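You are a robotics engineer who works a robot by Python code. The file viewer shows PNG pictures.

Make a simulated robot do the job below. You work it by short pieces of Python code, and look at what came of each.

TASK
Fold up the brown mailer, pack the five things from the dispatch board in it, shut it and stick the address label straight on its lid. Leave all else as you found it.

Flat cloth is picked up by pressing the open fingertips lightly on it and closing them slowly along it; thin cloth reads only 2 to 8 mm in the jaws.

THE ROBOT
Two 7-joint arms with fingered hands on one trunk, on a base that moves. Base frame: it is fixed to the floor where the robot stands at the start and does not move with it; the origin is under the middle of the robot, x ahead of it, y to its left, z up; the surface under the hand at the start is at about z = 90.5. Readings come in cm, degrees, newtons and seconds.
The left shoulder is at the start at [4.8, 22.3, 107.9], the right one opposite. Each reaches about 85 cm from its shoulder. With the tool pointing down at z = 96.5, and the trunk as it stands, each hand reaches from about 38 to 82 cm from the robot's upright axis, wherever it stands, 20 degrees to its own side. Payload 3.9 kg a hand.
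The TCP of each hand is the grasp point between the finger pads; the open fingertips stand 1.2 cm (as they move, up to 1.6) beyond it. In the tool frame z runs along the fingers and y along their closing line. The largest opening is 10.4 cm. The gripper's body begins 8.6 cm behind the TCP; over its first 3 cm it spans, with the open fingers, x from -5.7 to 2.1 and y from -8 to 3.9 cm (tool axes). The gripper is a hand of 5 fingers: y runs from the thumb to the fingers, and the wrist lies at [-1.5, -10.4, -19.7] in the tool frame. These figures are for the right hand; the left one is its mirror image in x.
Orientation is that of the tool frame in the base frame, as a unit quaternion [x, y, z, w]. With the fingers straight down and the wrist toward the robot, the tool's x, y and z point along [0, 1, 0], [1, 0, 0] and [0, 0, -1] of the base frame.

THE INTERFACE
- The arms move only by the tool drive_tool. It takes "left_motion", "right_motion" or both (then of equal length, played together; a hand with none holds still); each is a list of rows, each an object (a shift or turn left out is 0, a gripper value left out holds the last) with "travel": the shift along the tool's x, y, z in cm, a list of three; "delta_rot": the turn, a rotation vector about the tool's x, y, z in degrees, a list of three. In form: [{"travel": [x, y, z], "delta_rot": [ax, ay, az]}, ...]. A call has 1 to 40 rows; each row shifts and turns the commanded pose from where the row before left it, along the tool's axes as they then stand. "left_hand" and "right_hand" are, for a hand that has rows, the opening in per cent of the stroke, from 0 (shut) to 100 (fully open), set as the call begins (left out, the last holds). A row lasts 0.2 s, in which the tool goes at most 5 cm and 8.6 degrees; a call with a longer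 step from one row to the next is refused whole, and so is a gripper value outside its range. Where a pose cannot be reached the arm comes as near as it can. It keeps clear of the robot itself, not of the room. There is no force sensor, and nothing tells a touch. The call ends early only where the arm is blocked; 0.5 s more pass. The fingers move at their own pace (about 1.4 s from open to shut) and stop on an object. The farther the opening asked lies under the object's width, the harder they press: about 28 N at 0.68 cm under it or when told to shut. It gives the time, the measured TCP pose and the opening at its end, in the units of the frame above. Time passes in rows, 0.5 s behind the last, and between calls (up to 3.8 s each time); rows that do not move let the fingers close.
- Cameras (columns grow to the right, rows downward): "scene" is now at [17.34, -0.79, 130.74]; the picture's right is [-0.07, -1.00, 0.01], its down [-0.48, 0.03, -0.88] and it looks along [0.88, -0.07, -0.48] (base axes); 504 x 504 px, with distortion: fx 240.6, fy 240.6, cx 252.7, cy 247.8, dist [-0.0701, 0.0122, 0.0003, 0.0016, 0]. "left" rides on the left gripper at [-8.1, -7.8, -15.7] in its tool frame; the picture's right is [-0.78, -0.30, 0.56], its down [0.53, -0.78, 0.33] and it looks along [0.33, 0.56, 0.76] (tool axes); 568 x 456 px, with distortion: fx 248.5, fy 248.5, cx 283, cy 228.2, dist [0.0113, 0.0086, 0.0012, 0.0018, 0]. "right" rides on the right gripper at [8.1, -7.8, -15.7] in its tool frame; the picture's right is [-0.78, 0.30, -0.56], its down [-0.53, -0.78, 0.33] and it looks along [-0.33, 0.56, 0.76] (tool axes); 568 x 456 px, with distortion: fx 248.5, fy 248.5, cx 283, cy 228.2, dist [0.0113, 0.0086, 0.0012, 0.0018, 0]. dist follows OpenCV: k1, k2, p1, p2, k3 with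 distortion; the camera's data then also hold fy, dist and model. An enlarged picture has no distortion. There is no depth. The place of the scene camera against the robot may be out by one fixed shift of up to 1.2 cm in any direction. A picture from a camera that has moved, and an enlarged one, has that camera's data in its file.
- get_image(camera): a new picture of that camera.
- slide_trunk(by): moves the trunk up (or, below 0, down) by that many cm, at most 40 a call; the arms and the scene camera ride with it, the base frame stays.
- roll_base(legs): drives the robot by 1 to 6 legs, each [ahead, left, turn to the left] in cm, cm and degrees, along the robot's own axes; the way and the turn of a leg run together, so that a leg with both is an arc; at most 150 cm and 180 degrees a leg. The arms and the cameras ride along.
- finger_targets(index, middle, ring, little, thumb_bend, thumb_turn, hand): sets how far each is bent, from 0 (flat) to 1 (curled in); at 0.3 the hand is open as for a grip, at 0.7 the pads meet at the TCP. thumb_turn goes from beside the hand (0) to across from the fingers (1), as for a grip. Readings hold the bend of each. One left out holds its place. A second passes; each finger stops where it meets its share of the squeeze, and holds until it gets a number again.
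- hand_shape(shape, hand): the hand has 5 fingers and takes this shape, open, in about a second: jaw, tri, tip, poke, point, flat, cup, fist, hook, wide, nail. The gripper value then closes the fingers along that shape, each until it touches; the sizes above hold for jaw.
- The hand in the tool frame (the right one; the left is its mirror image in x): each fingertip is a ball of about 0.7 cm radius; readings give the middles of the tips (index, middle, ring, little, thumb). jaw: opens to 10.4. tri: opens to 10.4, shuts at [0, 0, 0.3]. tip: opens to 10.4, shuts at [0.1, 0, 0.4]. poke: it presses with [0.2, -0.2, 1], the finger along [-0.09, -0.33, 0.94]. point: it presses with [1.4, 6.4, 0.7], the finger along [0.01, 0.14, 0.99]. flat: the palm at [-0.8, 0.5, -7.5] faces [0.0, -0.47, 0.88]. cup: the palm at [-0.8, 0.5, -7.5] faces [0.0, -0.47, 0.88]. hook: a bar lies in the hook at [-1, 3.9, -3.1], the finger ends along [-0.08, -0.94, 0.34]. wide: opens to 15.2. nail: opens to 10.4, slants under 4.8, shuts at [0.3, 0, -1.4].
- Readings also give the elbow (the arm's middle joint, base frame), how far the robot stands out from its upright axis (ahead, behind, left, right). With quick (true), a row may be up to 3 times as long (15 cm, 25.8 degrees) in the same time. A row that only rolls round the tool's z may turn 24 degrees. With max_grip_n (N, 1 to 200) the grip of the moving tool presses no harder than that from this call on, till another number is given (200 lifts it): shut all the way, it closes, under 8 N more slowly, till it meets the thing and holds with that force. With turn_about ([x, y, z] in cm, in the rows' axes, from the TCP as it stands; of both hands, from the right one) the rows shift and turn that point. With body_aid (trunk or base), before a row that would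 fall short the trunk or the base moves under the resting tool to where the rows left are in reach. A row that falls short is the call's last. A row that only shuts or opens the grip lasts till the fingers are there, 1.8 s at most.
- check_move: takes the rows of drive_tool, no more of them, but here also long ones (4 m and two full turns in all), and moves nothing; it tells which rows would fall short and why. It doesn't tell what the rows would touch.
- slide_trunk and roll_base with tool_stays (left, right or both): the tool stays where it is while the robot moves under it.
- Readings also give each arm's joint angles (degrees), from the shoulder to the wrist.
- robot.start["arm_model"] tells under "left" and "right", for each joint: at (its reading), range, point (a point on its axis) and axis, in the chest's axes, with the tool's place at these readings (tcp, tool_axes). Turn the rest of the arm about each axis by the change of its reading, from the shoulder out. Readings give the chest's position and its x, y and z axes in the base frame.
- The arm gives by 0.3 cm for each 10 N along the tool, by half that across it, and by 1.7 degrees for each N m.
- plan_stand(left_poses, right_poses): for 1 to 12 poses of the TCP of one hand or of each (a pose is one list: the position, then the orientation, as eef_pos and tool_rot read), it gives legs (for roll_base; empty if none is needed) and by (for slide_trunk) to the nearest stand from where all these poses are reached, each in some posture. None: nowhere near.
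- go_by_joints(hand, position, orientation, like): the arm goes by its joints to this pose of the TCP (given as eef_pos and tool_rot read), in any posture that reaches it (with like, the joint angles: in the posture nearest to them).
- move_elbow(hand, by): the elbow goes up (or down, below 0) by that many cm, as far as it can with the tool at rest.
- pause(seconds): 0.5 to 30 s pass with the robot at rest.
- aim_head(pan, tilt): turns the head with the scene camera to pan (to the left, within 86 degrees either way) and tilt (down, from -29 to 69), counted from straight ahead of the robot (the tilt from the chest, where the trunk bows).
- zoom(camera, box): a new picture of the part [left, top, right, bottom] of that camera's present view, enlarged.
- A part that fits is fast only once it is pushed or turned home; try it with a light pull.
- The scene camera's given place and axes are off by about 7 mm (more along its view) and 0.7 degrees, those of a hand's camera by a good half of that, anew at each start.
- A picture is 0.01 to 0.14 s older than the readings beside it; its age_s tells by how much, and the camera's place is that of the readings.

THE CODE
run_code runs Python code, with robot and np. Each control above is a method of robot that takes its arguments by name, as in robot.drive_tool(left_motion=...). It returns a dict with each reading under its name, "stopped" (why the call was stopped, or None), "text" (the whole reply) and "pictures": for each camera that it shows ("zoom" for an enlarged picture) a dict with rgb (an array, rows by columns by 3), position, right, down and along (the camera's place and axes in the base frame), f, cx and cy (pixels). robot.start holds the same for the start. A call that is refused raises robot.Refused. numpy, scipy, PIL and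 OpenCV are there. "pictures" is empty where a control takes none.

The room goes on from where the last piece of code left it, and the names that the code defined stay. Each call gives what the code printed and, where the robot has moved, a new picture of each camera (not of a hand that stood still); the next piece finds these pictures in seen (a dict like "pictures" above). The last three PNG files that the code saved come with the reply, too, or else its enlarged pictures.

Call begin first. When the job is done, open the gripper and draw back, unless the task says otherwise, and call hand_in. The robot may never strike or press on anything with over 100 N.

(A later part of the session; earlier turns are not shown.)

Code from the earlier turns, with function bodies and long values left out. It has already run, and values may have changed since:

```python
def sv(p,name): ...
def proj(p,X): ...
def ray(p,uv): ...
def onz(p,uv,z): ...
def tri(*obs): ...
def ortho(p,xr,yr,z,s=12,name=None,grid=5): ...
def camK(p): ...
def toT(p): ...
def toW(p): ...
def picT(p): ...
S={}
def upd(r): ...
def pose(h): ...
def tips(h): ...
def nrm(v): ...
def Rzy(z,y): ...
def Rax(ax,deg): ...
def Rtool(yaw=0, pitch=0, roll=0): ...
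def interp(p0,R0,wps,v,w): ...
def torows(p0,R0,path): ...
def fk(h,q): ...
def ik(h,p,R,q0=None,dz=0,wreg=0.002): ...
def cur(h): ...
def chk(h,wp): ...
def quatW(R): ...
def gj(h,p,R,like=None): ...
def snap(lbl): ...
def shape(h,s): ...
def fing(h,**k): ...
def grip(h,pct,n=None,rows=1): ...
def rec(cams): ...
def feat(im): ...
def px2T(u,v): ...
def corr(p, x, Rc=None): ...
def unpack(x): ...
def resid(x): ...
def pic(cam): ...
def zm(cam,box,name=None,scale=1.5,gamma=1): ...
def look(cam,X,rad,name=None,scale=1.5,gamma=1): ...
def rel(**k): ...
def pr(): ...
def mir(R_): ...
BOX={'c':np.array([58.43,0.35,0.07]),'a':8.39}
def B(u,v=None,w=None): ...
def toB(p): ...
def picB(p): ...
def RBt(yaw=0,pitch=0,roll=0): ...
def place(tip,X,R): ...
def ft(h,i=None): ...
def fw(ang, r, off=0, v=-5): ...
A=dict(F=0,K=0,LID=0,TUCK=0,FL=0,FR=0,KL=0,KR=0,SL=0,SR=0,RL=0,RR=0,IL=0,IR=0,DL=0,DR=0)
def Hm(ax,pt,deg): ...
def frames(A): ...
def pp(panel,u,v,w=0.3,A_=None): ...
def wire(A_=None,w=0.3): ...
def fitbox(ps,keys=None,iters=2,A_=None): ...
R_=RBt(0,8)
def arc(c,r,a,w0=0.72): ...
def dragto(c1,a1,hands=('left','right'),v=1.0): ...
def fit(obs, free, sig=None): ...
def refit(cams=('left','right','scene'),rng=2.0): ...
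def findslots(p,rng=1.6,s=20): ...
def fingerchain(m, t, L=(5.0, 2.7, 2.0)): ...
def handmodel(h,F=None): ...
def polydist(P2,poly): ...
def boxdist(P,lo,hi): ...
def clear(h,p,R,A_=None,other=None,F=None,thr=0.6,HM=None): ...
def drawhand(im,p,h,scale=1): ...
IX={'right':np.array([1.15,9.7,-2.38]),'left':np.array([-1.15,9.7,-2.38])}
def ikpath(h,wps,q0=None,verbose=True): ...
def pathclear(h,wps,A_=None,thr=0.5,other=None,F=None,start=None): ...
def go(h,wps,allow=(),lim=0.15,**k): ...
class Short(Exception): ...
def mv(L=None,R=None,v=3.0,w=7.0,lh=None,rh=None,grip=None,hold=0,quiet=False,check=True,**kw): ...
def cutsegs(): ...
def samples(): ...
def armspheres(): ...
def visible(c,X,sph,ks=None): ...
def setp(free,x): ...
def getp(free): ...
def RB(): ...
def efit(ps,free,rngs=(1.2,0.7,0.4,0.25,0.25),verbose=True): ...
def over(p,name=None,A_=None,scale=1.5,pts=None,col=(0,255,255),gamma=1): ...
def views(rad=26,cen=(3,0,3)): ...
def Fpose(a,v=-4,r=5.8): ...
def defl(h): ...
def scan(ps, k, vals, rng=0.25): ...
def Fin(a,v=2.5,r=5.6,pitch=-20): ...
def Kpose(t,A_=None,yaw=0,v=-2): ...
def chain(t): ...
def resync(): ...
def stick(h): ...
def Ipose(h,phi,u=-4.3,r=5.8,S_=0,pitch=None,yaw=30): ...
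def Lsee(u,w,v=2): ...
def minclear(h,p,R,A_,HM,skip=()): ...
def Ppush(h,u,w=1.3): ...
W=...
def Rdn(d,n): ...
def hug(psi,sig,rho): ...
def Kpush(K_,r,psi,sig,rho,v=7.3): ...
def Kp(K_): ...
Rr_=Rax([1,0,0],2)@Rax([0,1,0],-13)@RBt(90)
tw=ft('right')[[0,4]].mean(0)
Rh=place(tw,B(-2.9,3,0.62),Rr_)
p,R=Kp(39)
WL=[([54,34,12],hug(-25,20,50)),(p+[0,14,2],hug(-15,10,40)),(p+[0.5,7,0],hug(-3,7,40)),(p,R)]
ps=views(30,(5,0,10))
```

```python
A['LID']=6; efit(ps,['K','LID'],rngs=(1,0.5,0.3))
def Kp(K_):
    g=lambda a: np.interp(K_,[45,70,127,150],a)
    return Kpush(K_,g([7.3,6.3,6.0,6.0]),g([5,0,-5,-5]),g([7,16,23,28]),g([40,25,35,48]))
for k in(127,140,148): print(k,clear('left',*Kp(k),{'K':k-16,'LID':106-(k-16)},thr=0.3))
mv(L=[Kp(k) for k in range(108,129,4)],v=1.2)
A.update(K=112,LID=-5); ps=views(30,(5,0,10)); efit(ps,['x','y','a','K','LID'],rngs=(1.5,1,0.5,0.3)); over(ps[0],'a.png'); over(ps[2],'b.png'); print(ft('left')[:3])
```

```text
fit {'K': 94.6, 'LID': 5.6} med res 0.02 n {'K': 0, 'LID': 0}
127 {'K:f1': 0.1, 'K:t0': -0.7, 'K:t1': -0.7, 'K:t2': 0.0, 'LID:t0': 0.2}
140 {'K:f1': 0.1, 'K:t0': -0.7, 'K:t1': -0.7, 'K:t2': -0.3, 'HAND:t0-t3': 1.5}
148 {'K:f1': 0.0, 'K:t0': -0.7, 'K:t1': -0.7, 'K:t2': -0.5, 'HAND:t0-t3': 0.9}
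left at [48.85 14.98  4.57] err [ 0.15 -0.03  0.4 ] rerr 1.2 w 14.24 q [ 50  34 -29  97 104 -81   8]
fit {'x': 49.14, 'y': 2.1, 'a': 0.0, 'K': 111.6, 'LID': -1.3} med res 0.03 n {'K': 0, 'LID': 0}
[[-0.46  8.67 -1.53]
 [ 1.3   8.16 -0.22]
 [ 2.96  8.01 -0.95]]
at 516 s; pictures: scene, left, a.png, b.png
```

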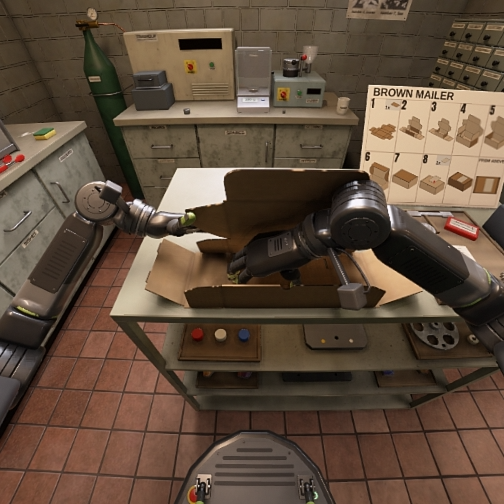

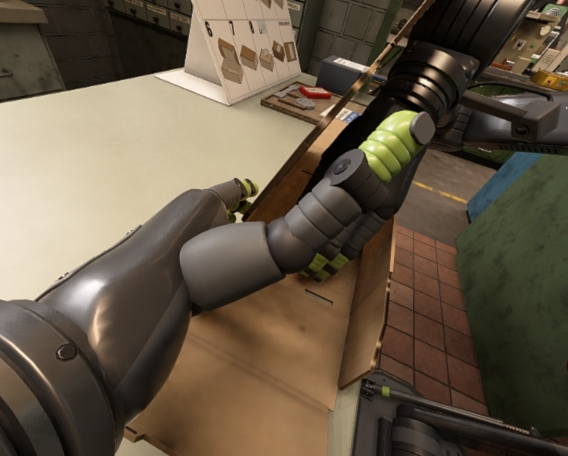

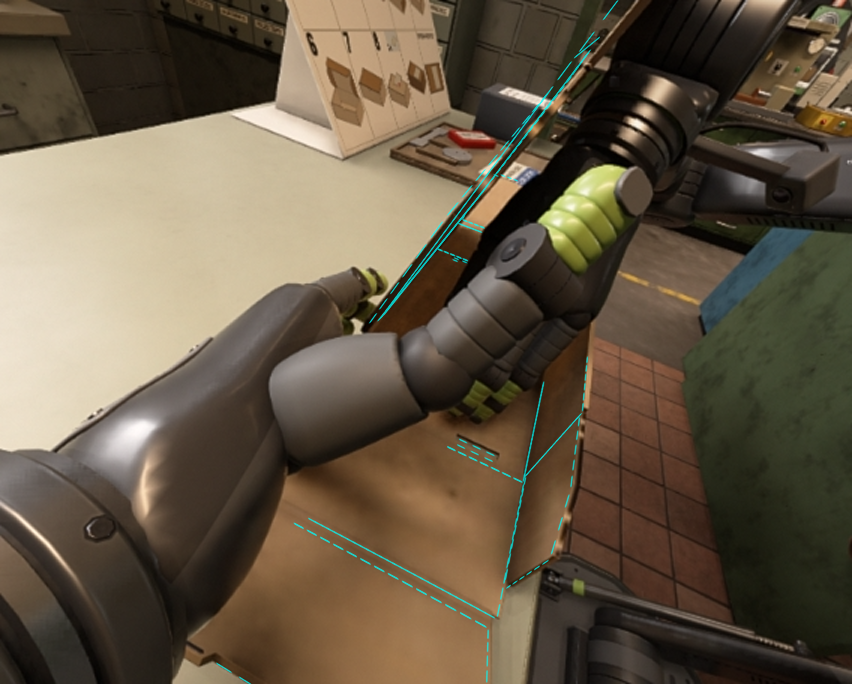

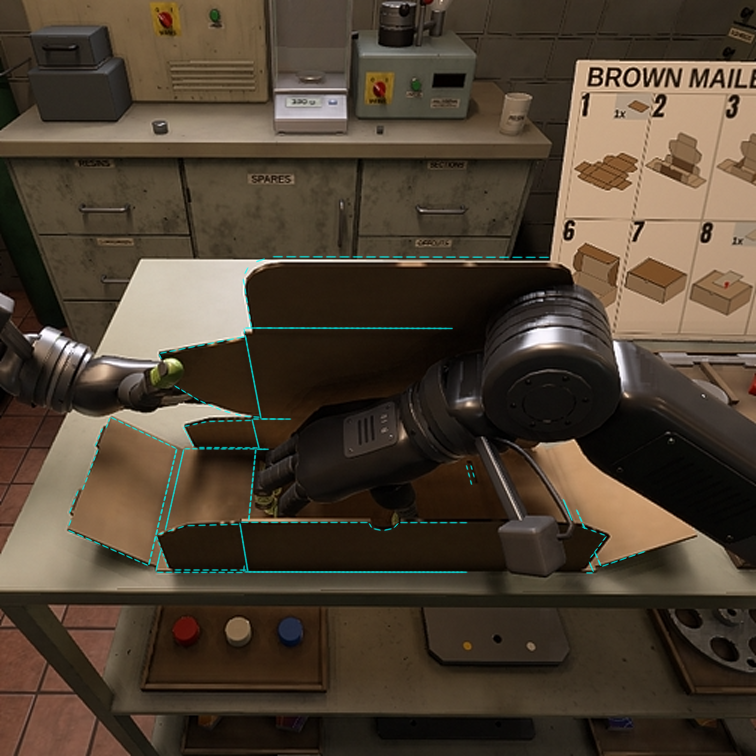

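```python
def Kp(K_):
    g=lambda a: np.interp(K_,[45,70,127,150],a)
    return Kpush(K_,g([7.3,6.3,6.0,6.1]),g([5,0,-5,-5]),g([7,16,23,28]),g([40,25,35,45]))
mv(L=[Kp(k) for k in range(131,148,4)],v=1.0)
A.update(K=124,LID=-17); ps=views(30,(5,0,10)); efit(ps,['x','y','a','K','LID'],rngs=(1.5,1,0.5,0.3)); over(ps[2],'a.png'); print(ft('left')[:3])
upd(robot.pause(seconds=2))
mv(L=[Kp(k) for k in range(140,69,-7)],v=1.2)
A.update(K=92,LID=-5); ps=views(30,(5,0,10)); efit(ps,['x','y','a','K','LID'],rngs=(2,1.5,1,0.5,0.3)); over(ps[0],'b.png'); over(ps[2],'c.png');
```

```text
left at [47.73 15.42  3.61] err [0.31 0.03 0.62] rerr 2.6 w 14.2 q [ 50  36 -29 101 100 -81   5]
fit {'x': 48.84, 'y': 2.17, 'a': 1.1, 'K': 122.2, 'LID': -15.3} med res 0.02 n {'K': 0, 'LID': 0}
[[-0.46  8.67 -1.53]
 [ 1.08  8.22 -0.33]
 [ 2.96  8.01 -0.95]]
left at [53.97 15.12  4.46] err [-0.   -0.04 -0.03] rerr 0.2 w 14.15 q [ 56  27 -29  75 110 -87   2]
fit {'x': 48.8, 'y': 2.15, 'a': 1.4, 'K': 92.1, 'LID': -2.7} med res 0.03 n {'K': 0, 'LID': 0}
at 525 s; pictures: scene, left, a.png, b.png, c.png
```

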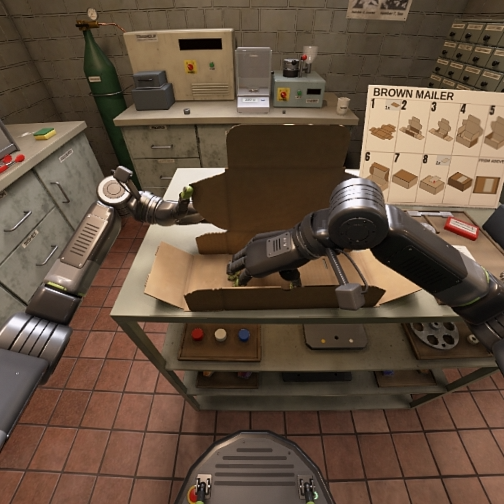

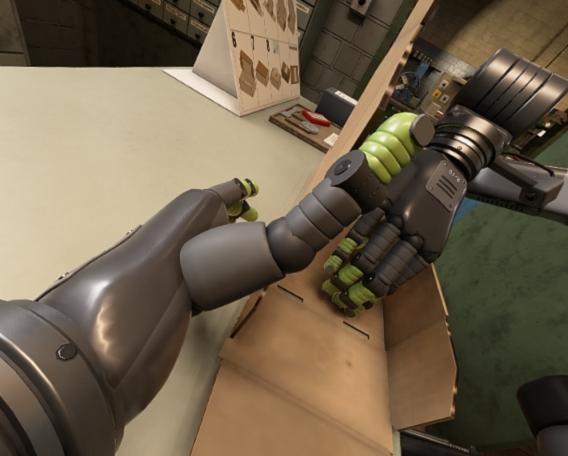

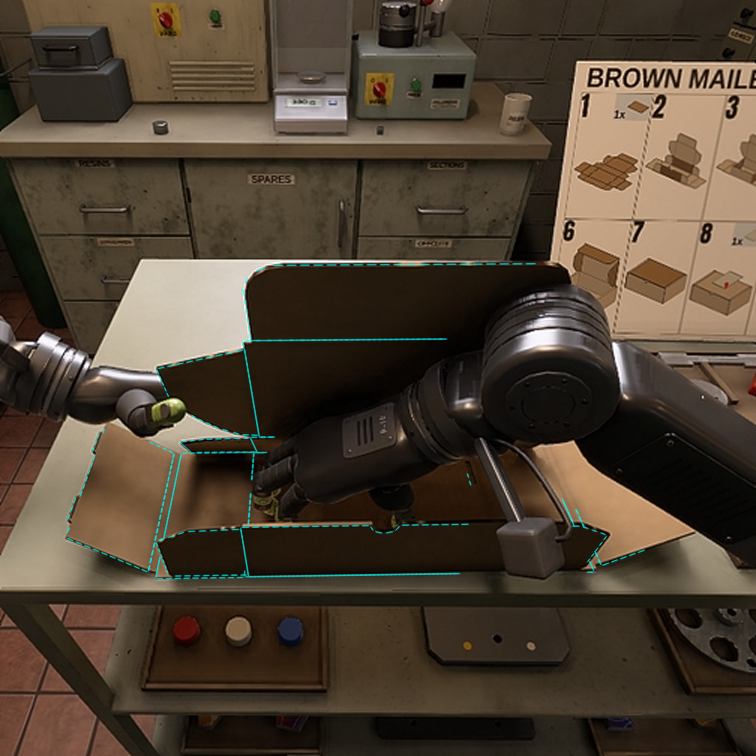

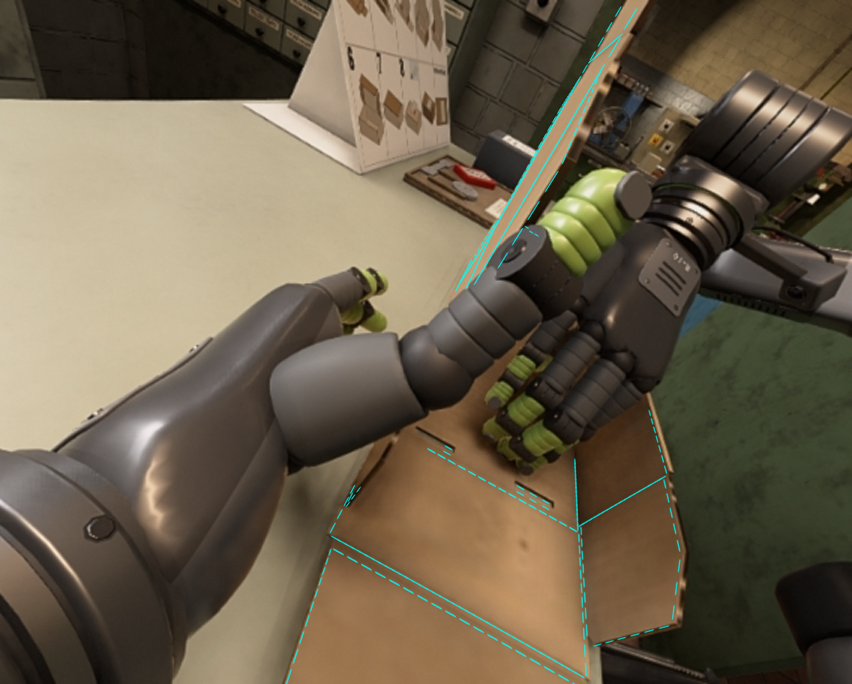

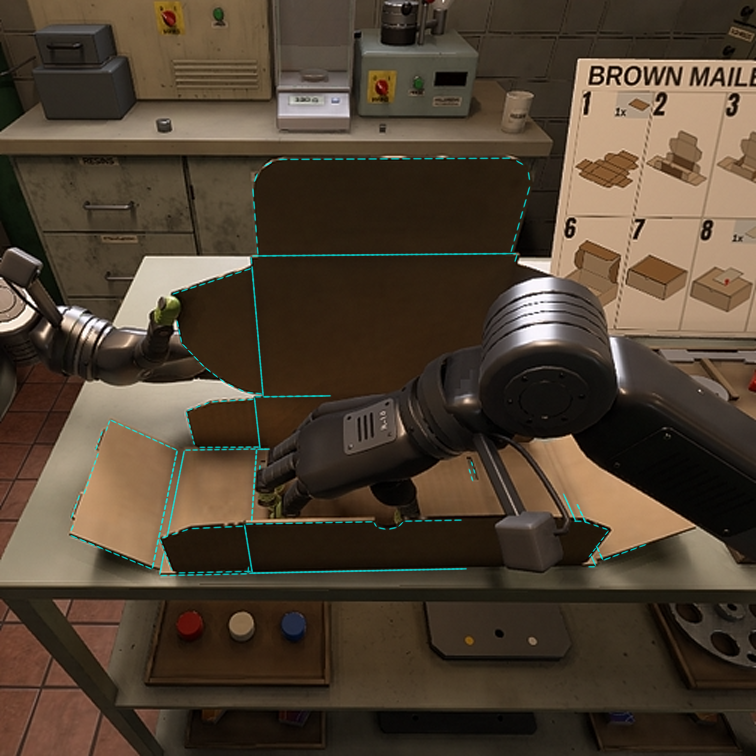

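```python
fing('left',index=0.2,middle=0.2,ring=0.15); upd(robot.pause(seconds=0.5)); print(ft('left'))
HMr=handmodel('right')
def Rhold(lean,u=-2.9,press=0.45):
    R=Rax([1,0,0],2)@Rax([0,1,0],lean)@RBt(90); F=ft('right'); p,_=place(tw,B(u,3,1.0),R)
    low=toB(p+F@R.T)[:,2].min(); return (p+[0,0,1.02-press-low],R)
print(toB(cur('right')[0]+R_@np.zeros(3)),toB(Rhold(-13)[0]))
for lean in (0,6,12,16):
    for lid in range(0,-50,-2):
        o={k:v for k,v in clear('right',*Rhold(lean),{'K':92,'LID':lid},other=False,thr=0.0,HM=HMr).items() if k[0] in 'LTDK'}
        if not o: break
        last=o
    print(lean,lid,last)
```

```text
[[ -0.83   7.32  -0.42]
 [  1.15   7.59  -0.03]
 [  2.96   8.01  -0.95]
 [  5.49   7.51  -3.59]
 [-10.61  -1.45  -8.04]]
[-2.19  2.99  0.82] [-2.68  3.02  0.85]
0 0 {'TUCK:wrist': -0.2}
6 0 {'TUCK:wrist': -0.2}
12 -8 {'LID:wrist': -0.4, 'TUCK:wrist': -0.3, 'DR:wrist': -0.2}
16 -16 {'LID:wrist': -0.0}
at 529 s; pictures: scene, left
```

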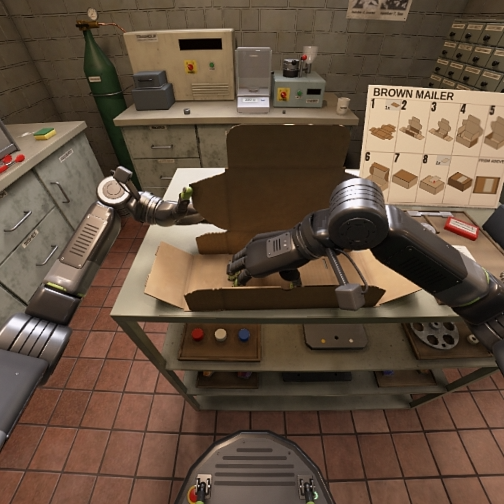

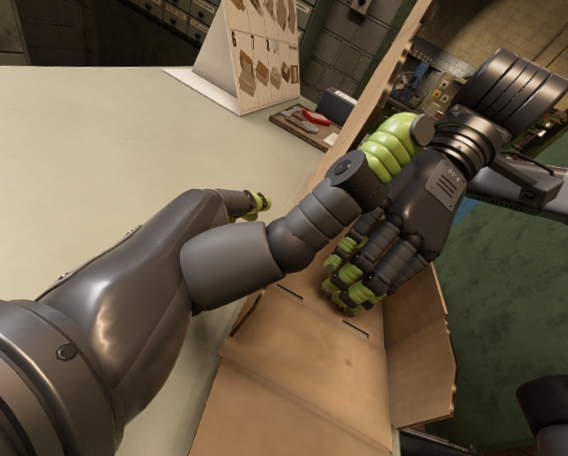

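```python
FI=ft('left',0)
mv(L=[Kp(k) for k in (80,90,100)],v=1.0)
mv(R=[Rhold(l,u) for l,u in((-10,-2.4),(-5,-2.4),(0,-2.3),(5,-2.2),(9,-2.1))],L=[Kp(100)]*5,v=1.0,w=3)
mv(R=[Rhold(l,u) for l,u in((12,-2.0),(15,-2.0),(18,-1.9))],L=[Kp(103),Kp(106),Kp(109)],v=1.0,w=3)
upd(robot.pause(seconds=2))
A.update(K=93,LID=-20); ps=views(30,(5,0,10)); efit(ps,['x','y','a','K','LID'],rngs=(2,1.5,1,0.5,0.3)); over(ps[0],'a.png')
mv(R=[Rhold(l,u) for l,u in((12,-2.0),(6,-2.2),(0,-2.3))],L=[Kp(102),Kp(92),Kp(75)],v=1.5,w=4)
A.update(K=91,LID=-8); ps=views(30,(5,0,10)); efit(ps,['x','y','a','K','LID'],rngs=(2,1.5,1,0.5,0.3)); over(ps[0],'b.png'); over(ps[2],'c.png');
```

```text
left at [50.67 15.1   5.09] err [-0.08 -0.04  0.15] rerr 0.2 w 13.69 q [ 52  32 -28  89 107 -84   7]
left at [50.64 15.12  5.08] err [-0.1  -0.01  0.14] rerr 0.4 w 13.76 q [ 52  32 -28  89 107 -83   8]
right at [46.95  5.06  1.45] err [-0.   -0.07  0.45] rerr 0.3 w 8.91 q [ 69  27 -53 100  94 -84 -24]
left at [50.16 15.09  4.94] err [ 0.36 -0.03  0.14] rerr 1.2 w 13.74 q [ 51  33 -28  92 105 -82   8]
right at [47.06  5.2   1.59] err [-0.13  0.07  0.38] rerr 1.1 w 8.92 q [ 70  24 -53  92 100 -88 -24]
fit {'x': 48.71, 'y': 2.03, 'a': 5.1, 'K': 92.8, 'LID': -15.3} med res 0.03 n {'K': 0, 'LID': 0}
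left at [52.39 15.42  4.51] err [-0.07  0.08 -0.06] rerr 0.2 w 13.61 q [ 51  31 -28  84 109 -82   7]
right at [46.44  4.92  1.12] err [0.01 0.05 0.06] rerr 0.4 w 9.16 q [ 68  29 -53 107  89 -83 -27]
fit {'x': 48.4, 'y': 1.95, 'a': 8.5, 'K': 90.3, 'LID': -5.2} med res 0.03 n {'K': 0, 'LID': 0}
at 541 s; pictures: scene, right, left, a.png, b.png, c.png
```

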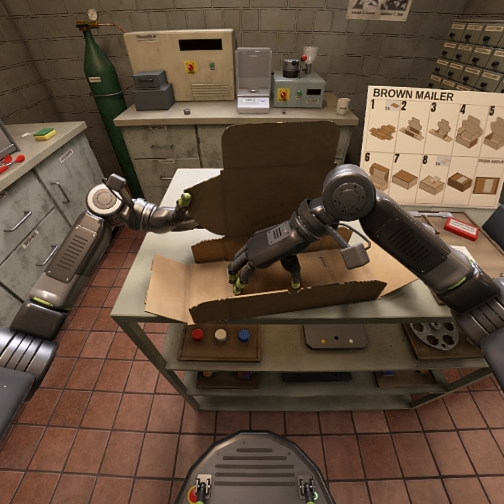

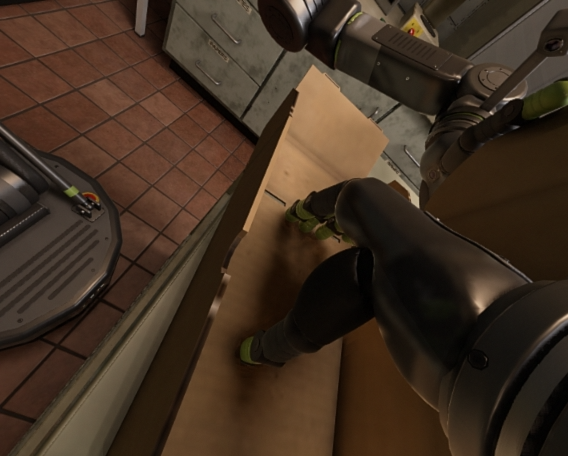

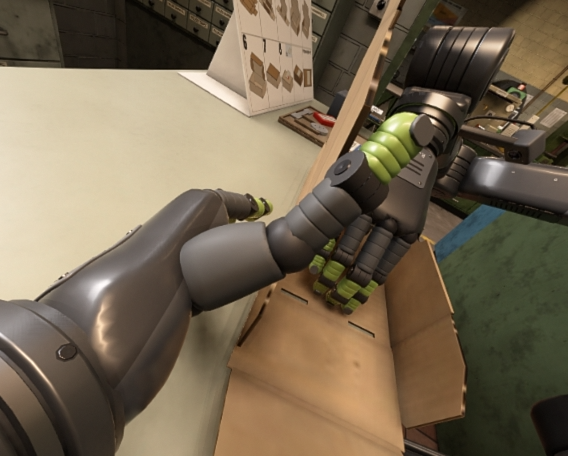

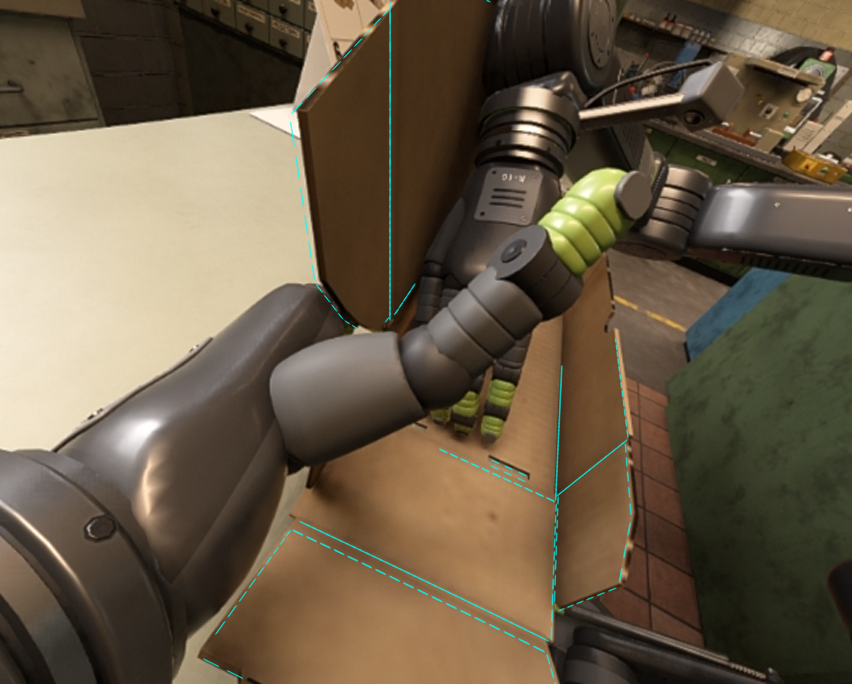

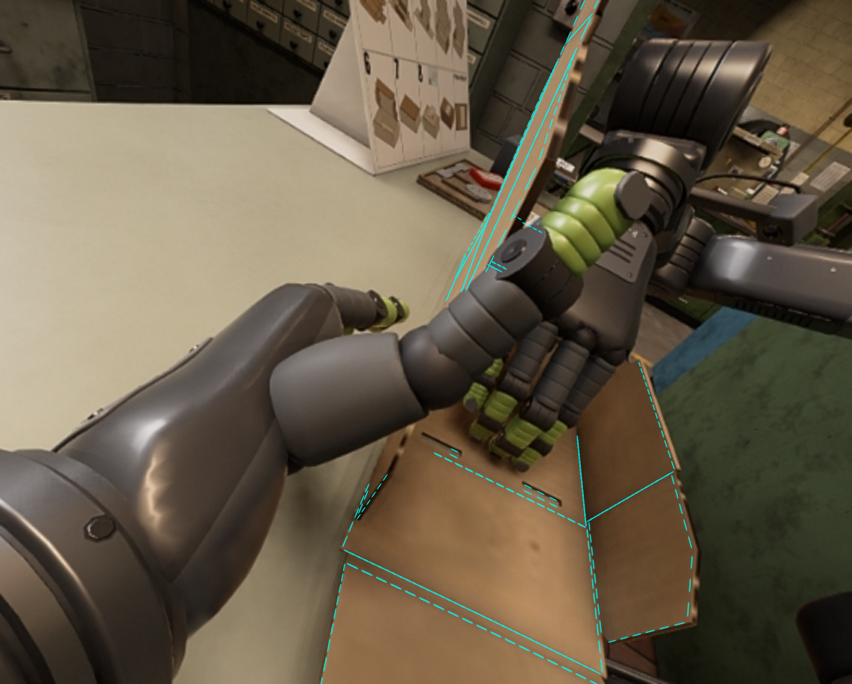

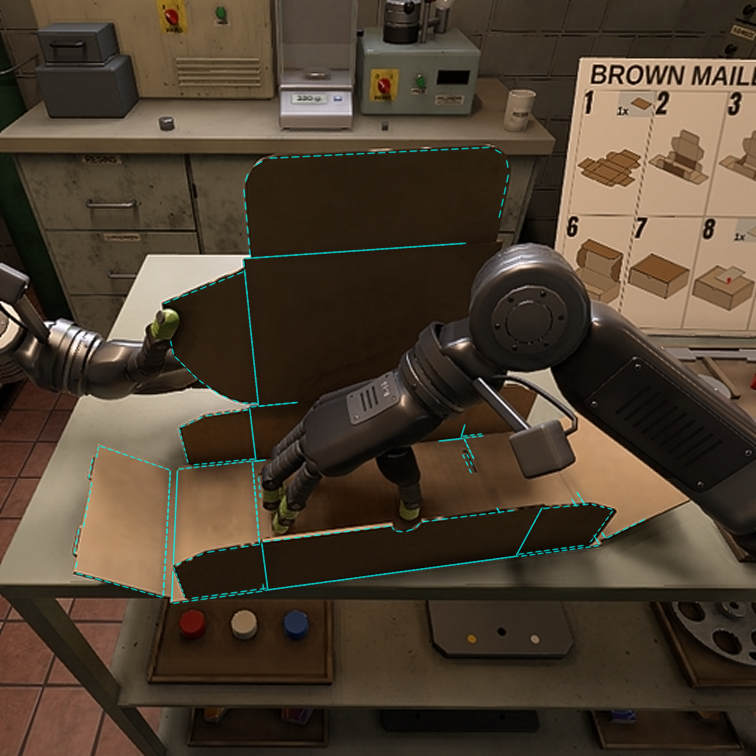

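```python
p,R=cur('left')
go('left',[(p+[2,4,1],None),(p+[3,14,5],None),([55,38,14],hug(-25,25,60))])
stick('left')
mv(R=(cur('right')[0]+[0,0,1.8],None),v=1,quiet=True)
grip('right',75); upd(robot.pause(seconds=1))
ps=views(30,(5,0,10)); efit(ps,['x','y','a','K','LID','F'],rngs=(1,0.5,0.3))
def hold(h,u,v,yaw,press=0.45,lean=0):
    R=RB()@Rax([0,1,0],lean)@Rtool(yaw); F=ft(h); p,_=place(F[[0,4]].mean(0),B(u,v,1.0),R)
    low=toB(p+F@R.T)[:,2].min(); return (p+[0,0,1.02-press-low],R)
def Epose(h,wall,e,r=5.0,w=3.0,pitch=-8,yaw=None):
    s=1 if h=='left' else -1; n=wall+('L' if s>0 else 'R')
    X=pp(n,(-6.9-w) if wall=='F' else (6.95+w),s*(10.5+r),-0.78,{n:e})
    yw=yaw if yaw is not None else (80 if wall=='F' else 97)
    return place(IX[h],X,RBt(-s*yw,pitch))
IX={'left':np.array([-1.2,9.72,-2.6]),'right':np.array([1.17,9.75,-2.55])}
Rh=hold('right',-1.5,-3.5,75)
HMl=handmodel('left')
for wall in 'KF':
    for e in(-12,0,30,60,90,130):
        print(wall,e,clear('left',*Epose('left',wall,e),{wall+'L':max(e,0)},other=Rh,HM=HMl))
    ikpath('left',[Epose('left',wall,e) for e in range(-12,131,20)])
print(clear('right',*Rh,other=False))
```

```text
near: {'DL:t4': 0.4}
left at [54.91 38.16 14.01] err [-0.09  0.16  0.01] rerr 0.4 w 13.64 q [ 58  56 -15  88 105 -87 -10]
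left [[-1.23  9.7  -2.54]
 [ 0.95 -0.72 -5.66]
 [ 2.49 -0.87 -6.35]
 [ 3.72 -0.98 -6.78]
 [-1.74  3.14 -2.72]]
fit {'x': 48.37, 'y': 2.04, 'a': 8.6, 'K': 90.6, 'LID': -5.1, 'F': 89.1} med res 0.05 n {'K': 0, 'LID': 0, 'F': 85}
K -12 {}
K 0 {'KL:f0': 0.1, 'KL:t0': 0.0}
K 30 {'KL:f0': 0.3, 'KL:t0': 0.1, 'IL:t4': -0.8, 'IL:th': -0.6}
K 60 {'KL:f0': 0.4, 'KL:t0': 0.1, 'IL:f1': 0.1, 'IL:t1': 0.1, 'IL:t4': -0.8, 'IL:th': -0.8}
K 90 {'KL:f0': 0.4, 'KL:t0': 0.1}
K 130 {'KL:f0': 0.2, 'KL:t0': 0.1, 'DL:f1': 0.5, 'DL:f2': -0.9, 'DL:palm': -0.7}
left ik worst 0.0 qmin [  63.   35.  -41.   87.   86. -101.  -48.] qmax [ 68.  42. -37. 104.  90. -98. -32.]
F -12 {'IL:f2': -0.3, 'IL:f3': 0.5}
F 0 {'FL:f0': 0.0, 'FL:t0': 0.0, 'IL:f1': 0.0, 'IL:f2': -0.5, 'IL:f3': 0.4}
F 30 {'FL:f0': 0.2, 'FL:t0': 0.1, 'IL:f1': -0.7, 'IL:f2': -0.6, 'IL:t1': 0.1, 'IL:t4': -0.0, 'IL:th': 0.2}
F 60 {'FL:f0': 0.3, 'FL:t0': 0.1, 'IL:f1': -0.2, 'IL:f2': 0.1, 'IL:t1': -0.2, 'IL:t2': 0.4, 'IL:t4': -0.6, 'IL:th': -0.6}
F 90 {'FL:f0': 0.4, 'FL:t0': 0.1}
F 130 {'FL:f0': 0.3, 'FL:t0': 0.1}
left ik worst 0.0 qmin [ 48.  41. -39. 124.  81. -96.  -9.] qmax [ 59.  59. -27. 139.  91. -91.  -3.]
{'BASE:t0': -0.5, 'BASE:t1': -0.4, 'BASE:t2': -0.1, 'BASE:t4': -0.4, 'table:t0': -0.2, 'table:t1': -0.1, 'table:t2': 0.2, 'table:t4': -0.1}
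at 552 s; pictures: scene, right, left, 832_zoom.png
```

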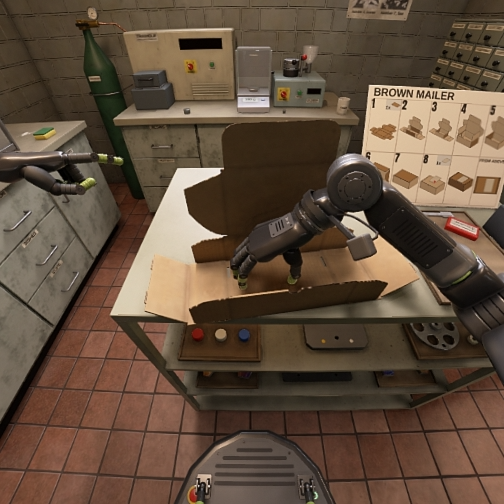

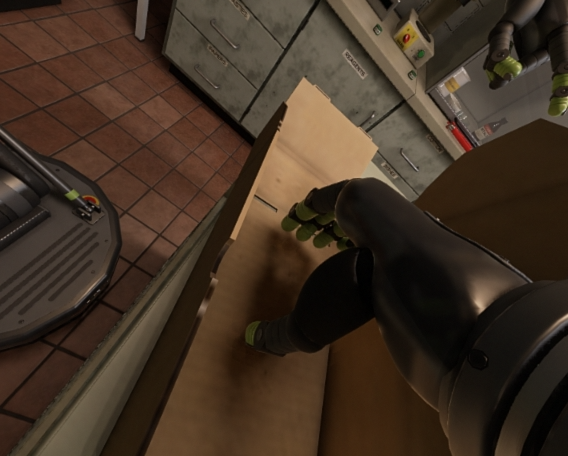

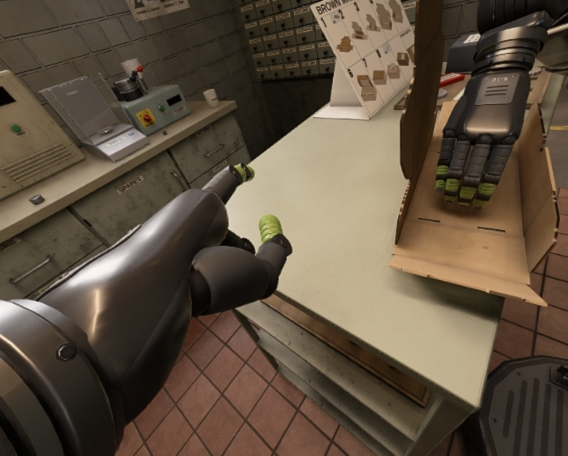

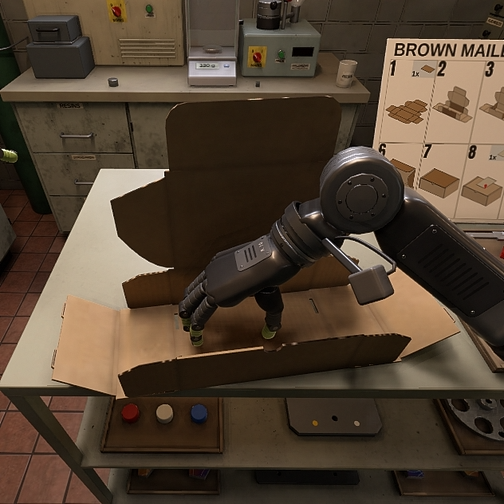

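```python
def Ep(h,wall,e):
    yaw=np.interp(e,[0,45,90,130],[97,92,78,68]) if wall=='K' else np.interp(e,[0,60,130],[72,85,92])
    return Epose(h,wall,e,r=5.0,w=np.interp(e,[0,70,100],[4.6,4.6,3.5]),pitch=-15,yaw=yaw)
for wall in 'KF':
    for e in(-12,0,30,60,90,110,132):
        print(wall,e,{k:v for k,v in clear('left',*Ep('left',wall,e),{wall+'L':max(e,0)},other=Rh,HM=HMl).items() if not k.startswith(wall+'L:t0')})
    ikpath('left',[Ep('left',wall,e) for e in range(-12,131,20)])
p,R=Ep('left','K',-14)
WL=[(p+[1,10,9],R),(p+[1,4,3],R),(p,R)]; print(pathclear('left',WL))
```

```text
K -12 {}
K 0 {'KL:f0': 0.1}
K 30 {'KL:f0': 0.2}
K 60 {'KL:f0': 0.2}
K 90 {'KL:f0': 0.1}
K 110 {'KL:f0': 0.1}
K 132 {'KL:f0': 0.1, 'DL:f3': 0.2, 'DL:palm': 0.2}
left ik worst 0.0 qmin [  66.   36.  -44.   86.   77. -107.  -45.] qmax [  74.   42.  -40.  118.   88. -103.    8.]
F -12 {}
F 0 {'FL:f0': 0.1}
F 30 {'FL:f0': 0.1}
F 60 {'FL:f0': 0.2}
F 90 {'FL:f0': 0.1}
F 110 {'FL:f0': 0.2}
F 132 {'FL:f0': 0.2}
left ik worst 0.0 qmin [  60.   35.  -43.  115.   85. -104.  -14.] qmax [  68.   53.  -32.  141.   93. -102.   15.]
{}
at 552 s; pictures: none, as the robot has not moved
```

```python
go('right',[(Rh[0]+[0,0,1.8],Rh[1])],allow=('BASE','table')); mv(R=Rh,v=0.5)
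go('left',WL)
mv(L=[Ep('left','K',e) for e in range(-8,131,6)],v=1.0)
upd(robot.pause(seconds=1.5))
A['KL']=122; ps=views(22,(2,3,5)); efit(ps,['x','y','a','K','KL'],rngs=(1.5,1,0.5,0.3)); over(ps[0],'a.png')
mv(L=[Ep('left','K',e) for e in range(122,49,-12)],v=1.5)
A['KL']=88; ps=views(22,(2,3,5)); efit(ps,['x','y','a','K','KL'],rngs=(1.5,1,0.5,0.3)); over(ps[0],'b.png'); over(ps[2],'c.png');
```

```text
right at [47.68 -1.67  2.61] err [-0.08 -0.08 -0.23] rerr 0.3 w 7.56 q [ 68  39 -49 111  90 -82 -20]
right at [47.72 -1.47  1.36] err [-0.04  0.12  0.32] rerr 0.6 w 7.54 q [ 66  39 -50 111  89 -81 -21]
left at [56.12 28.35  4.86] err [ 0.17 -0.08  0.01] rerr 0.2 w 5.01 q [ 87  43 -64  86  98 -94 -45]
left at [45.41 19.51  3.6 ] err [-0.14 -0.08 -0.08] rerr 0.1 w 5.8 q [ 84  46 -65 119  86 -86  12]
fit {'x': 49.21, 'y': 2.81, 'a': 9.7, 'K': 96.4, 'KL': 139.3} med res 0.08 n {'K': 0, 'KL': 15}
left at [49.37 27.81  4.32] err [-0.16  0.11 -0.12] rerr 0.4 w 5.18 q [ 84  52 -63 105  98 -90 -28]
fit {'x': 49.22, 'y': 2.95, 'a': 11.3, 'K': 96.1, 'KL': 88.0} med res 0.09 n {'K': 0, 'KL': 10}
at 567 s; pictures: scene, right, left, a.png, b.png, c.png
```

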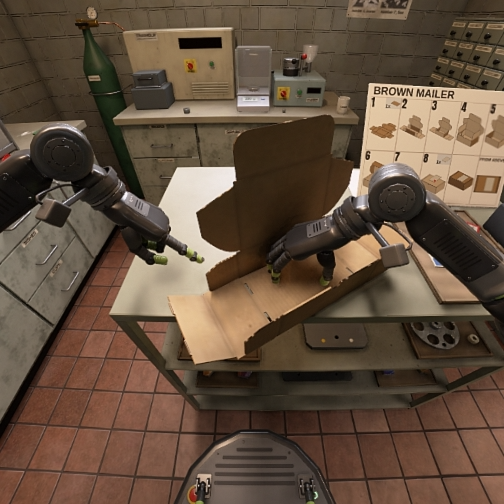

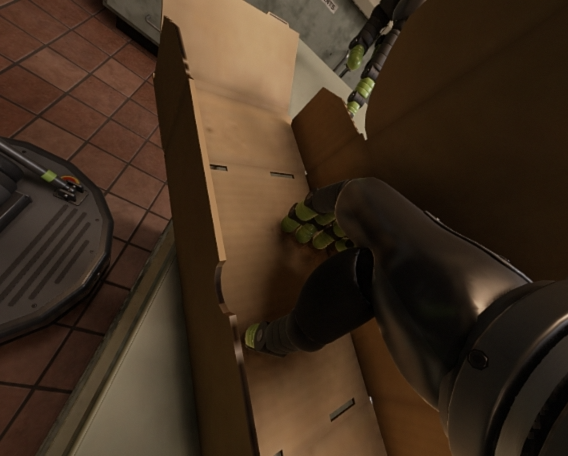

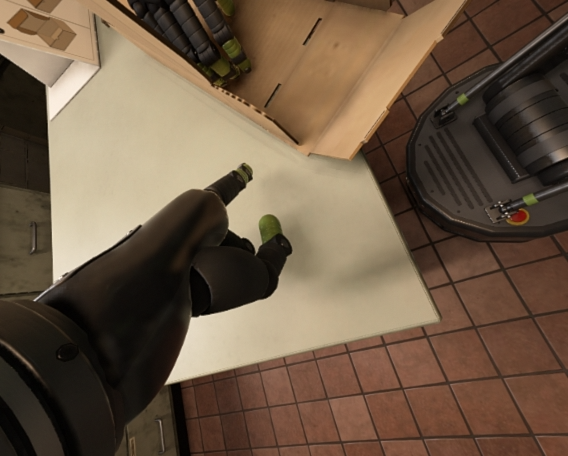

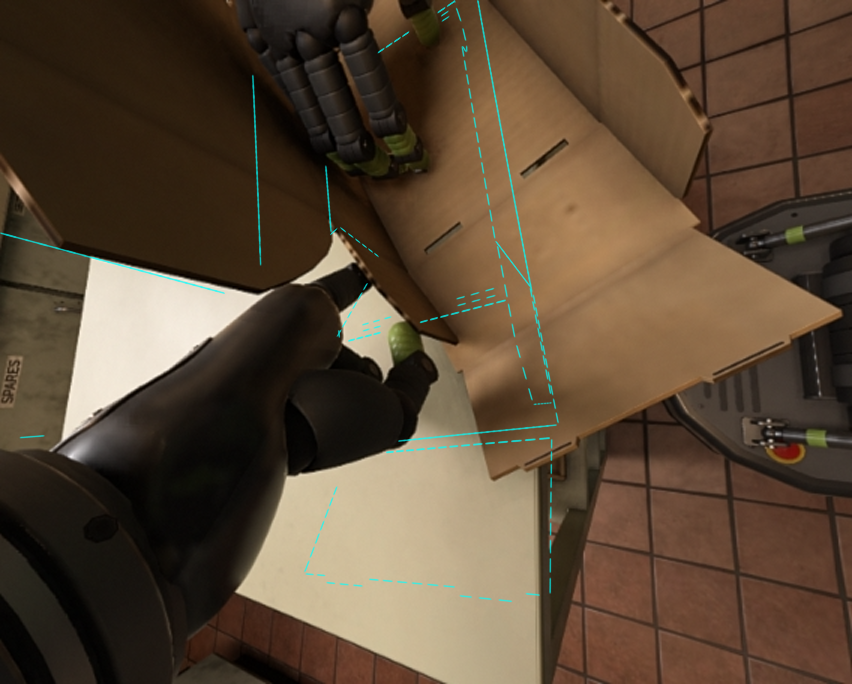

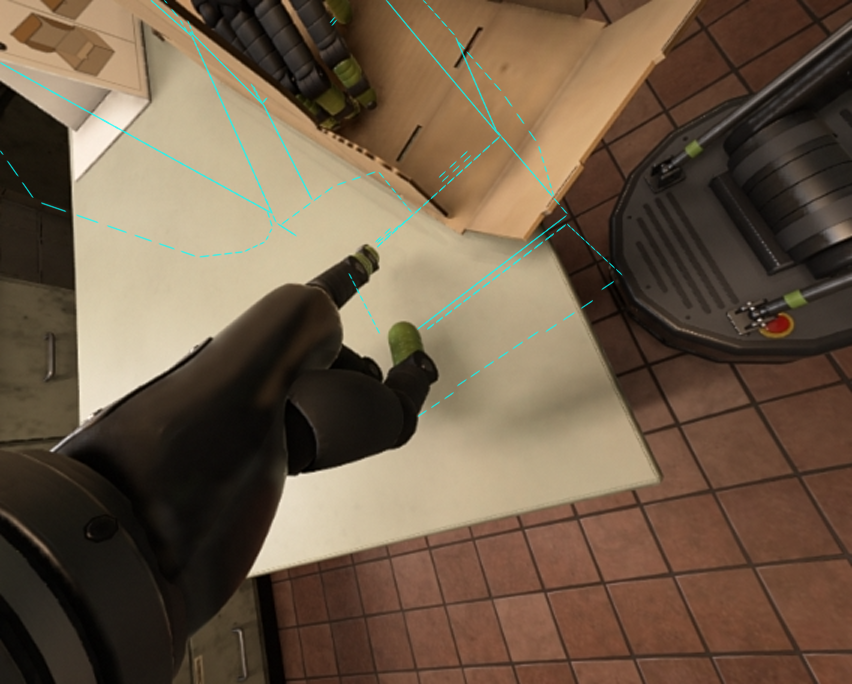

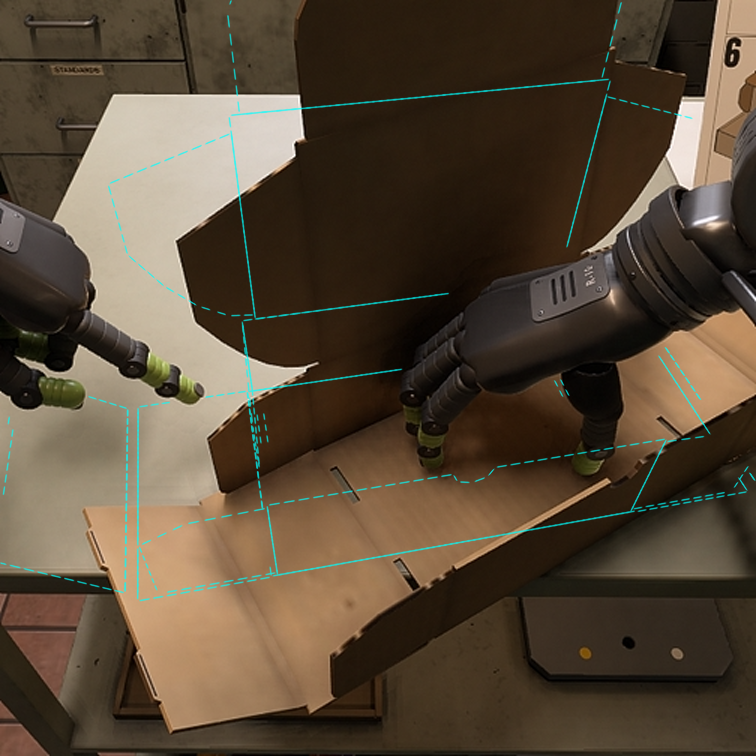

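```python
BOX['c'][:2]=[45.5,-1.5]; BOX['a']=33; A.update(KL=10,K=91)
ps=views(28,(2,0,8))
obs=[]
pR=ps[1]
fit([(pR,(283,174),'BASE',(3.62,10.19,0.3)),(pR,(343,409),'BASE',(3.62,-10.19,0.3)),(ps[0],(271,96),'BASE',(3.62,10.19,0.3)),(ps[0],(312,31),'BASE',(-3.62,10.19,0.3))],['x','y','a'])
efit(ps,['x','y','a','K','LID','F','KL'],rngs=(1.5,1,0.5,0.3)); over(ps[2],'a.png'); print(toB(tips('right')))
```

```text
{'x': np.float64(48.11), 'y': np.float64(-2.26), 'a': np.float64(30.11)} res cm [0.07 0.08 0.08 0.14]
fit {'x': 48.18, 'y': -2.31, 'a': 30.6, 'K': 89.0, 'LID': -5.3, 'F': 89.4, 'KL': 4.1} med res 0.02 n {'K': 0, 'LID': 0, 'F': 47, 'KL': 65}
[[ 2.26  4.89  0.75]
 [ 3.69  3.83  0.92]
 [ 5.13  3.01  1.22]
 [ 6.27  2.23  2.62]
 [-2.79 -2.85  0.84]]
at 567 s; pictures: a.png
```

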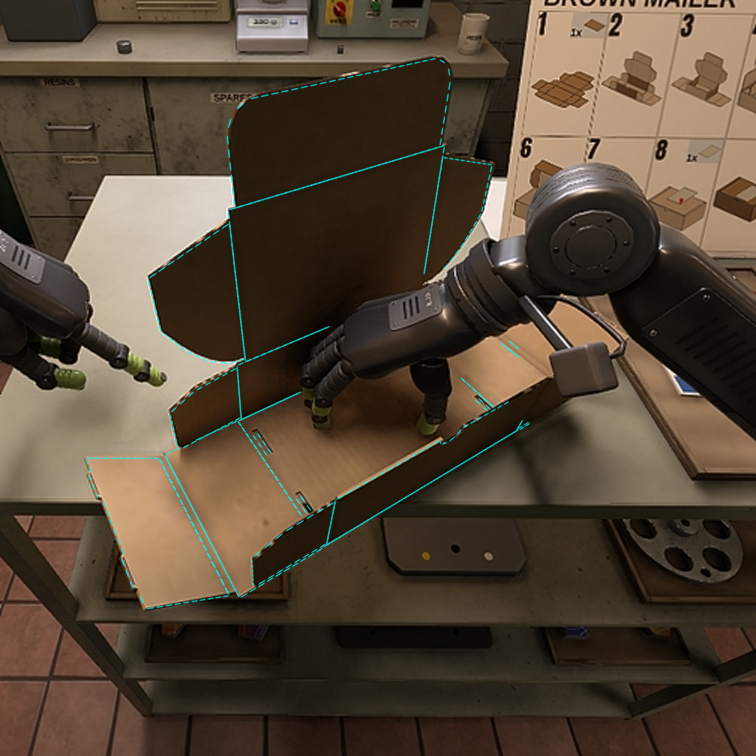

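```python
A['KL']=4
mv(L=(cur('left')[0]+[0,4,7],None),quiet=True)
mv(R=(cur('right')[0]+[-1,0.5,2],None),v=1,quiet=True)
grip('right',100); upd(robot.pause(seconds=1))
def firm(h,u,v,yaw,press=0.8,lean=0):
    P=hold(h,u,v,yaw,press,lean); F=ft(h); w_=toB(P[0]+F@P[1].T)[:,2]
    # level thumb against the lowest finger
    i=int(np.argmin(w_[:4])); d=F[i]-F[4]; ang=np.degrees((w_[i]-w_[4])/np.linalg.norm(d[:2]))
    ax=np.cross(P[1]@d,[0,0,1]); R=Rax(ax,-ang)@P[1]; p,_=place(F[[0,4]].mean(0),B(u,v,1.0),R)
    low=toB(p+F@R.T)[:,2].min(); return (p+[0,0,1.02-press-low],R)
Rh=firm('right',-1.0,-2,72); print(toB(Rh[0]+ft('right')@Rh[1].T), clear('right',*Rh,other=False)); ikpath('right',[Rh])
def Ep(h,wall,e,w=1.4):
    yaw=np.interp(e,[0,45,90,130],[97,92,78,68]) if wall=='K' else np.interp(e,[0,60,130],[55,80,92])
    return Epose(h,wall,e,r=5.2,w=w,pitch=-32,yaw=yaw)
for e in(-12,0,30,60,90,110,132):
    print(e,{k:v for k,v in clear('left',*Ep('left','F',e),{'FL':max(e,0)},other=Rh,HM=HMl).items() if not k.startswith('FL:t0')})
ikpath('left',[Ep('left','F',e) for e in range(-12,131,20)]);
```

```text
[[ 0.56  3.75  0.32]
 [ 2.14  3.32  0.22]
 [ 3.8   2.85  0.61]
 [ 5.19  2.13  2.55]
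 [-2.56 -7.75  0.22]] {'BASE:t0': -0.7, 'BASE:t1': -0.7, 'BASE:t2': -0.4, 'BASE:t4': -0.8, 'table:t0': -0.4, 'table:t1': -0.5, 'table:t2': -0.1, 'table:t4': -0.6}
right ik worst 0.0 qmin [ 66.  38. -48. 100.  99. -90. -47.] qmax [ 66.  38. -48. 100.  99. -90. -47.]
-12 {}
0 {'FL:f0': -0.3}
30 {'FL:f0': -0.4, 'SL:t0': 0.5}
60 {'FL:f0': -0.4, 'SL:t0': 0.5}
90 {'FL:f0': -0.4, 'SL:t0': 0.5}
110 {'BASE:t0': 0.5, 'FL:f0': -0.4}
132 {'BASE:t0': 0.5, 'FL:f0': -0.3}
left ik worst 0.0 qmin [ 97.  21. -78. 116.  94. -97.  30.] qmax [102.  33. -76. 140. 100. -95.  96.]
at 575 s; pictures: scene, right, left
```

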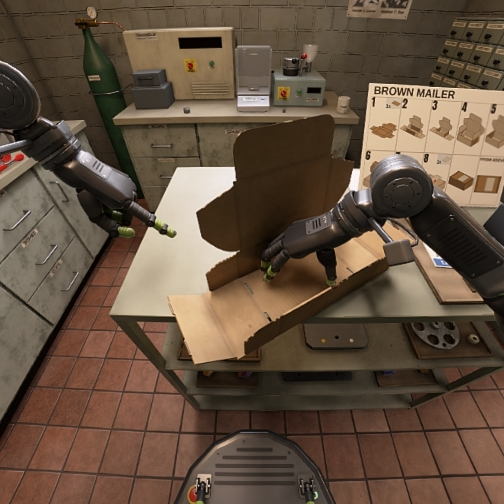

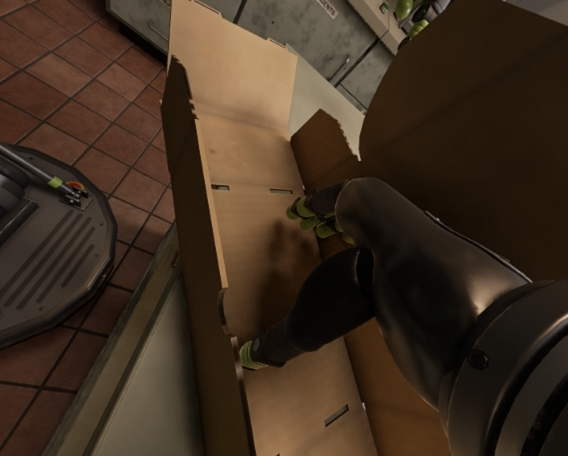

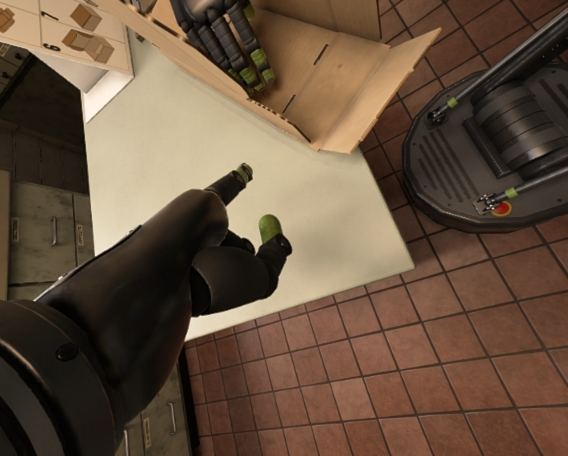

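```python
go('right',[(cur('right')[0]+[-1,0,10],None),([44,-16,17],Rtool(60,0))],allow=('BASE','K:','table'))
def Pp(v,u=-7.8,w=1.5,yaw=-70): return place(IX['left'],B(u,v,w),RBt(yaw,-5))
W=[(cur('left')[0]+[-4,0,4],None),Pp(9,-12,14),Pp(9,-10,3),Pp(9,-8.3)]
print(pathclear('left',W)); ikpath('left',interp(*cur('left'),[(np.array(a,float),b if b is not None else cur('left')[1]) for a,b in W],5,15));
```

```text
Traceback (most recent call last):
  File "code90", line 2, in <module>
    go('right',[(cur('right')[0]+[-1,0,10],None),([44,-16,17],Rtool(60,0))],allow=('BASE','K:','table'))
    ~~^^^^^^^^^^^^^^^^^^^^^^^^^^^^^^^^^^^^^^^^^^^^^^^^^^^^^^^^^^^^^^^^^^^^^^^^^^^^^^^^^^^^^^^^^^^^^^^^^^
  File "code42", line 12, in go
    if bad: raise RuntimeError('clearance %s %s'%(h,bad))
            ^^^^^^^^^^^^^^^^^^^^^^^^^^^^^^^^^^^^^^^^^^^^^
RuntimeError: clearance right {'LID:t3': 0.1}
at 575 s; pictures: none, as the robot has not moved
```

```python
def dB(u,v,w): return RB()@np.array([u,v,w],float)
p,R=cur('right')
go('right',[(p+dB(-2,0,1),None),(p+dB(-2,0,10),None),([46,-16,17],Rtool(60,0))],allow=('BASE','K:','table'))
mv(L=([50,32,20],Rtool(-60,-5)),quiet=True)
upd(robot.roll_base(legs=[[-11,0,0]])); upd(robot.slide_trunk(by=5)); resync()
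ps=views(28,(2,0,8)); efit(ps,['x','y','a','K','LID','F','KL'],rngs=(1,0.5,0.3))
def Pp(v,u=-7.8,w=1.5,yaw=-62): return place(IX['left'],B(u,v,w),RBt(yaw,-5))
W=[Pp(12,-10,16),Pp(9,-10,3),Pp(9,-8.3)]
print(pathclear('left',W)); ikpath('left',interp(*cur('left'),[(np.array(a,float),b if b is not None else cur('left')[1]) for a,b in W],5,15));
```

```text
Traceback (most recent call last):
  File "code91", line 4, in <module>
    go('right',[(p+dB(-2,0,1),None),(p+dB(-2,0,10),None),([46,-16,17],Rtool(60,0))],allow=('BASE','K:','table'))
    ~~^^^^^^^^^^^^^^^^^^^^^^^^^^^^^^^^^^^^^^^^^^^^^^^^^^^^^^^^^^^^^^^^^^^^^^^^^^^^^^^^^^^^^^^^^^^^^^^^^^^^^^^^^^
  File "code42", line 12, in go
    if bad: raise RuntimeError('clearance %s %s'%(h,bad))
            ^^^^^^^^^^^^^^^^^^^^^^^^^^^^^^^^^^^^^^^^^^^^^
RuntimeError: clearance right {'F:t4': -0.6, 'F:th': -0.6}
at 575 s; pictures: none, as the robot has not moved
```

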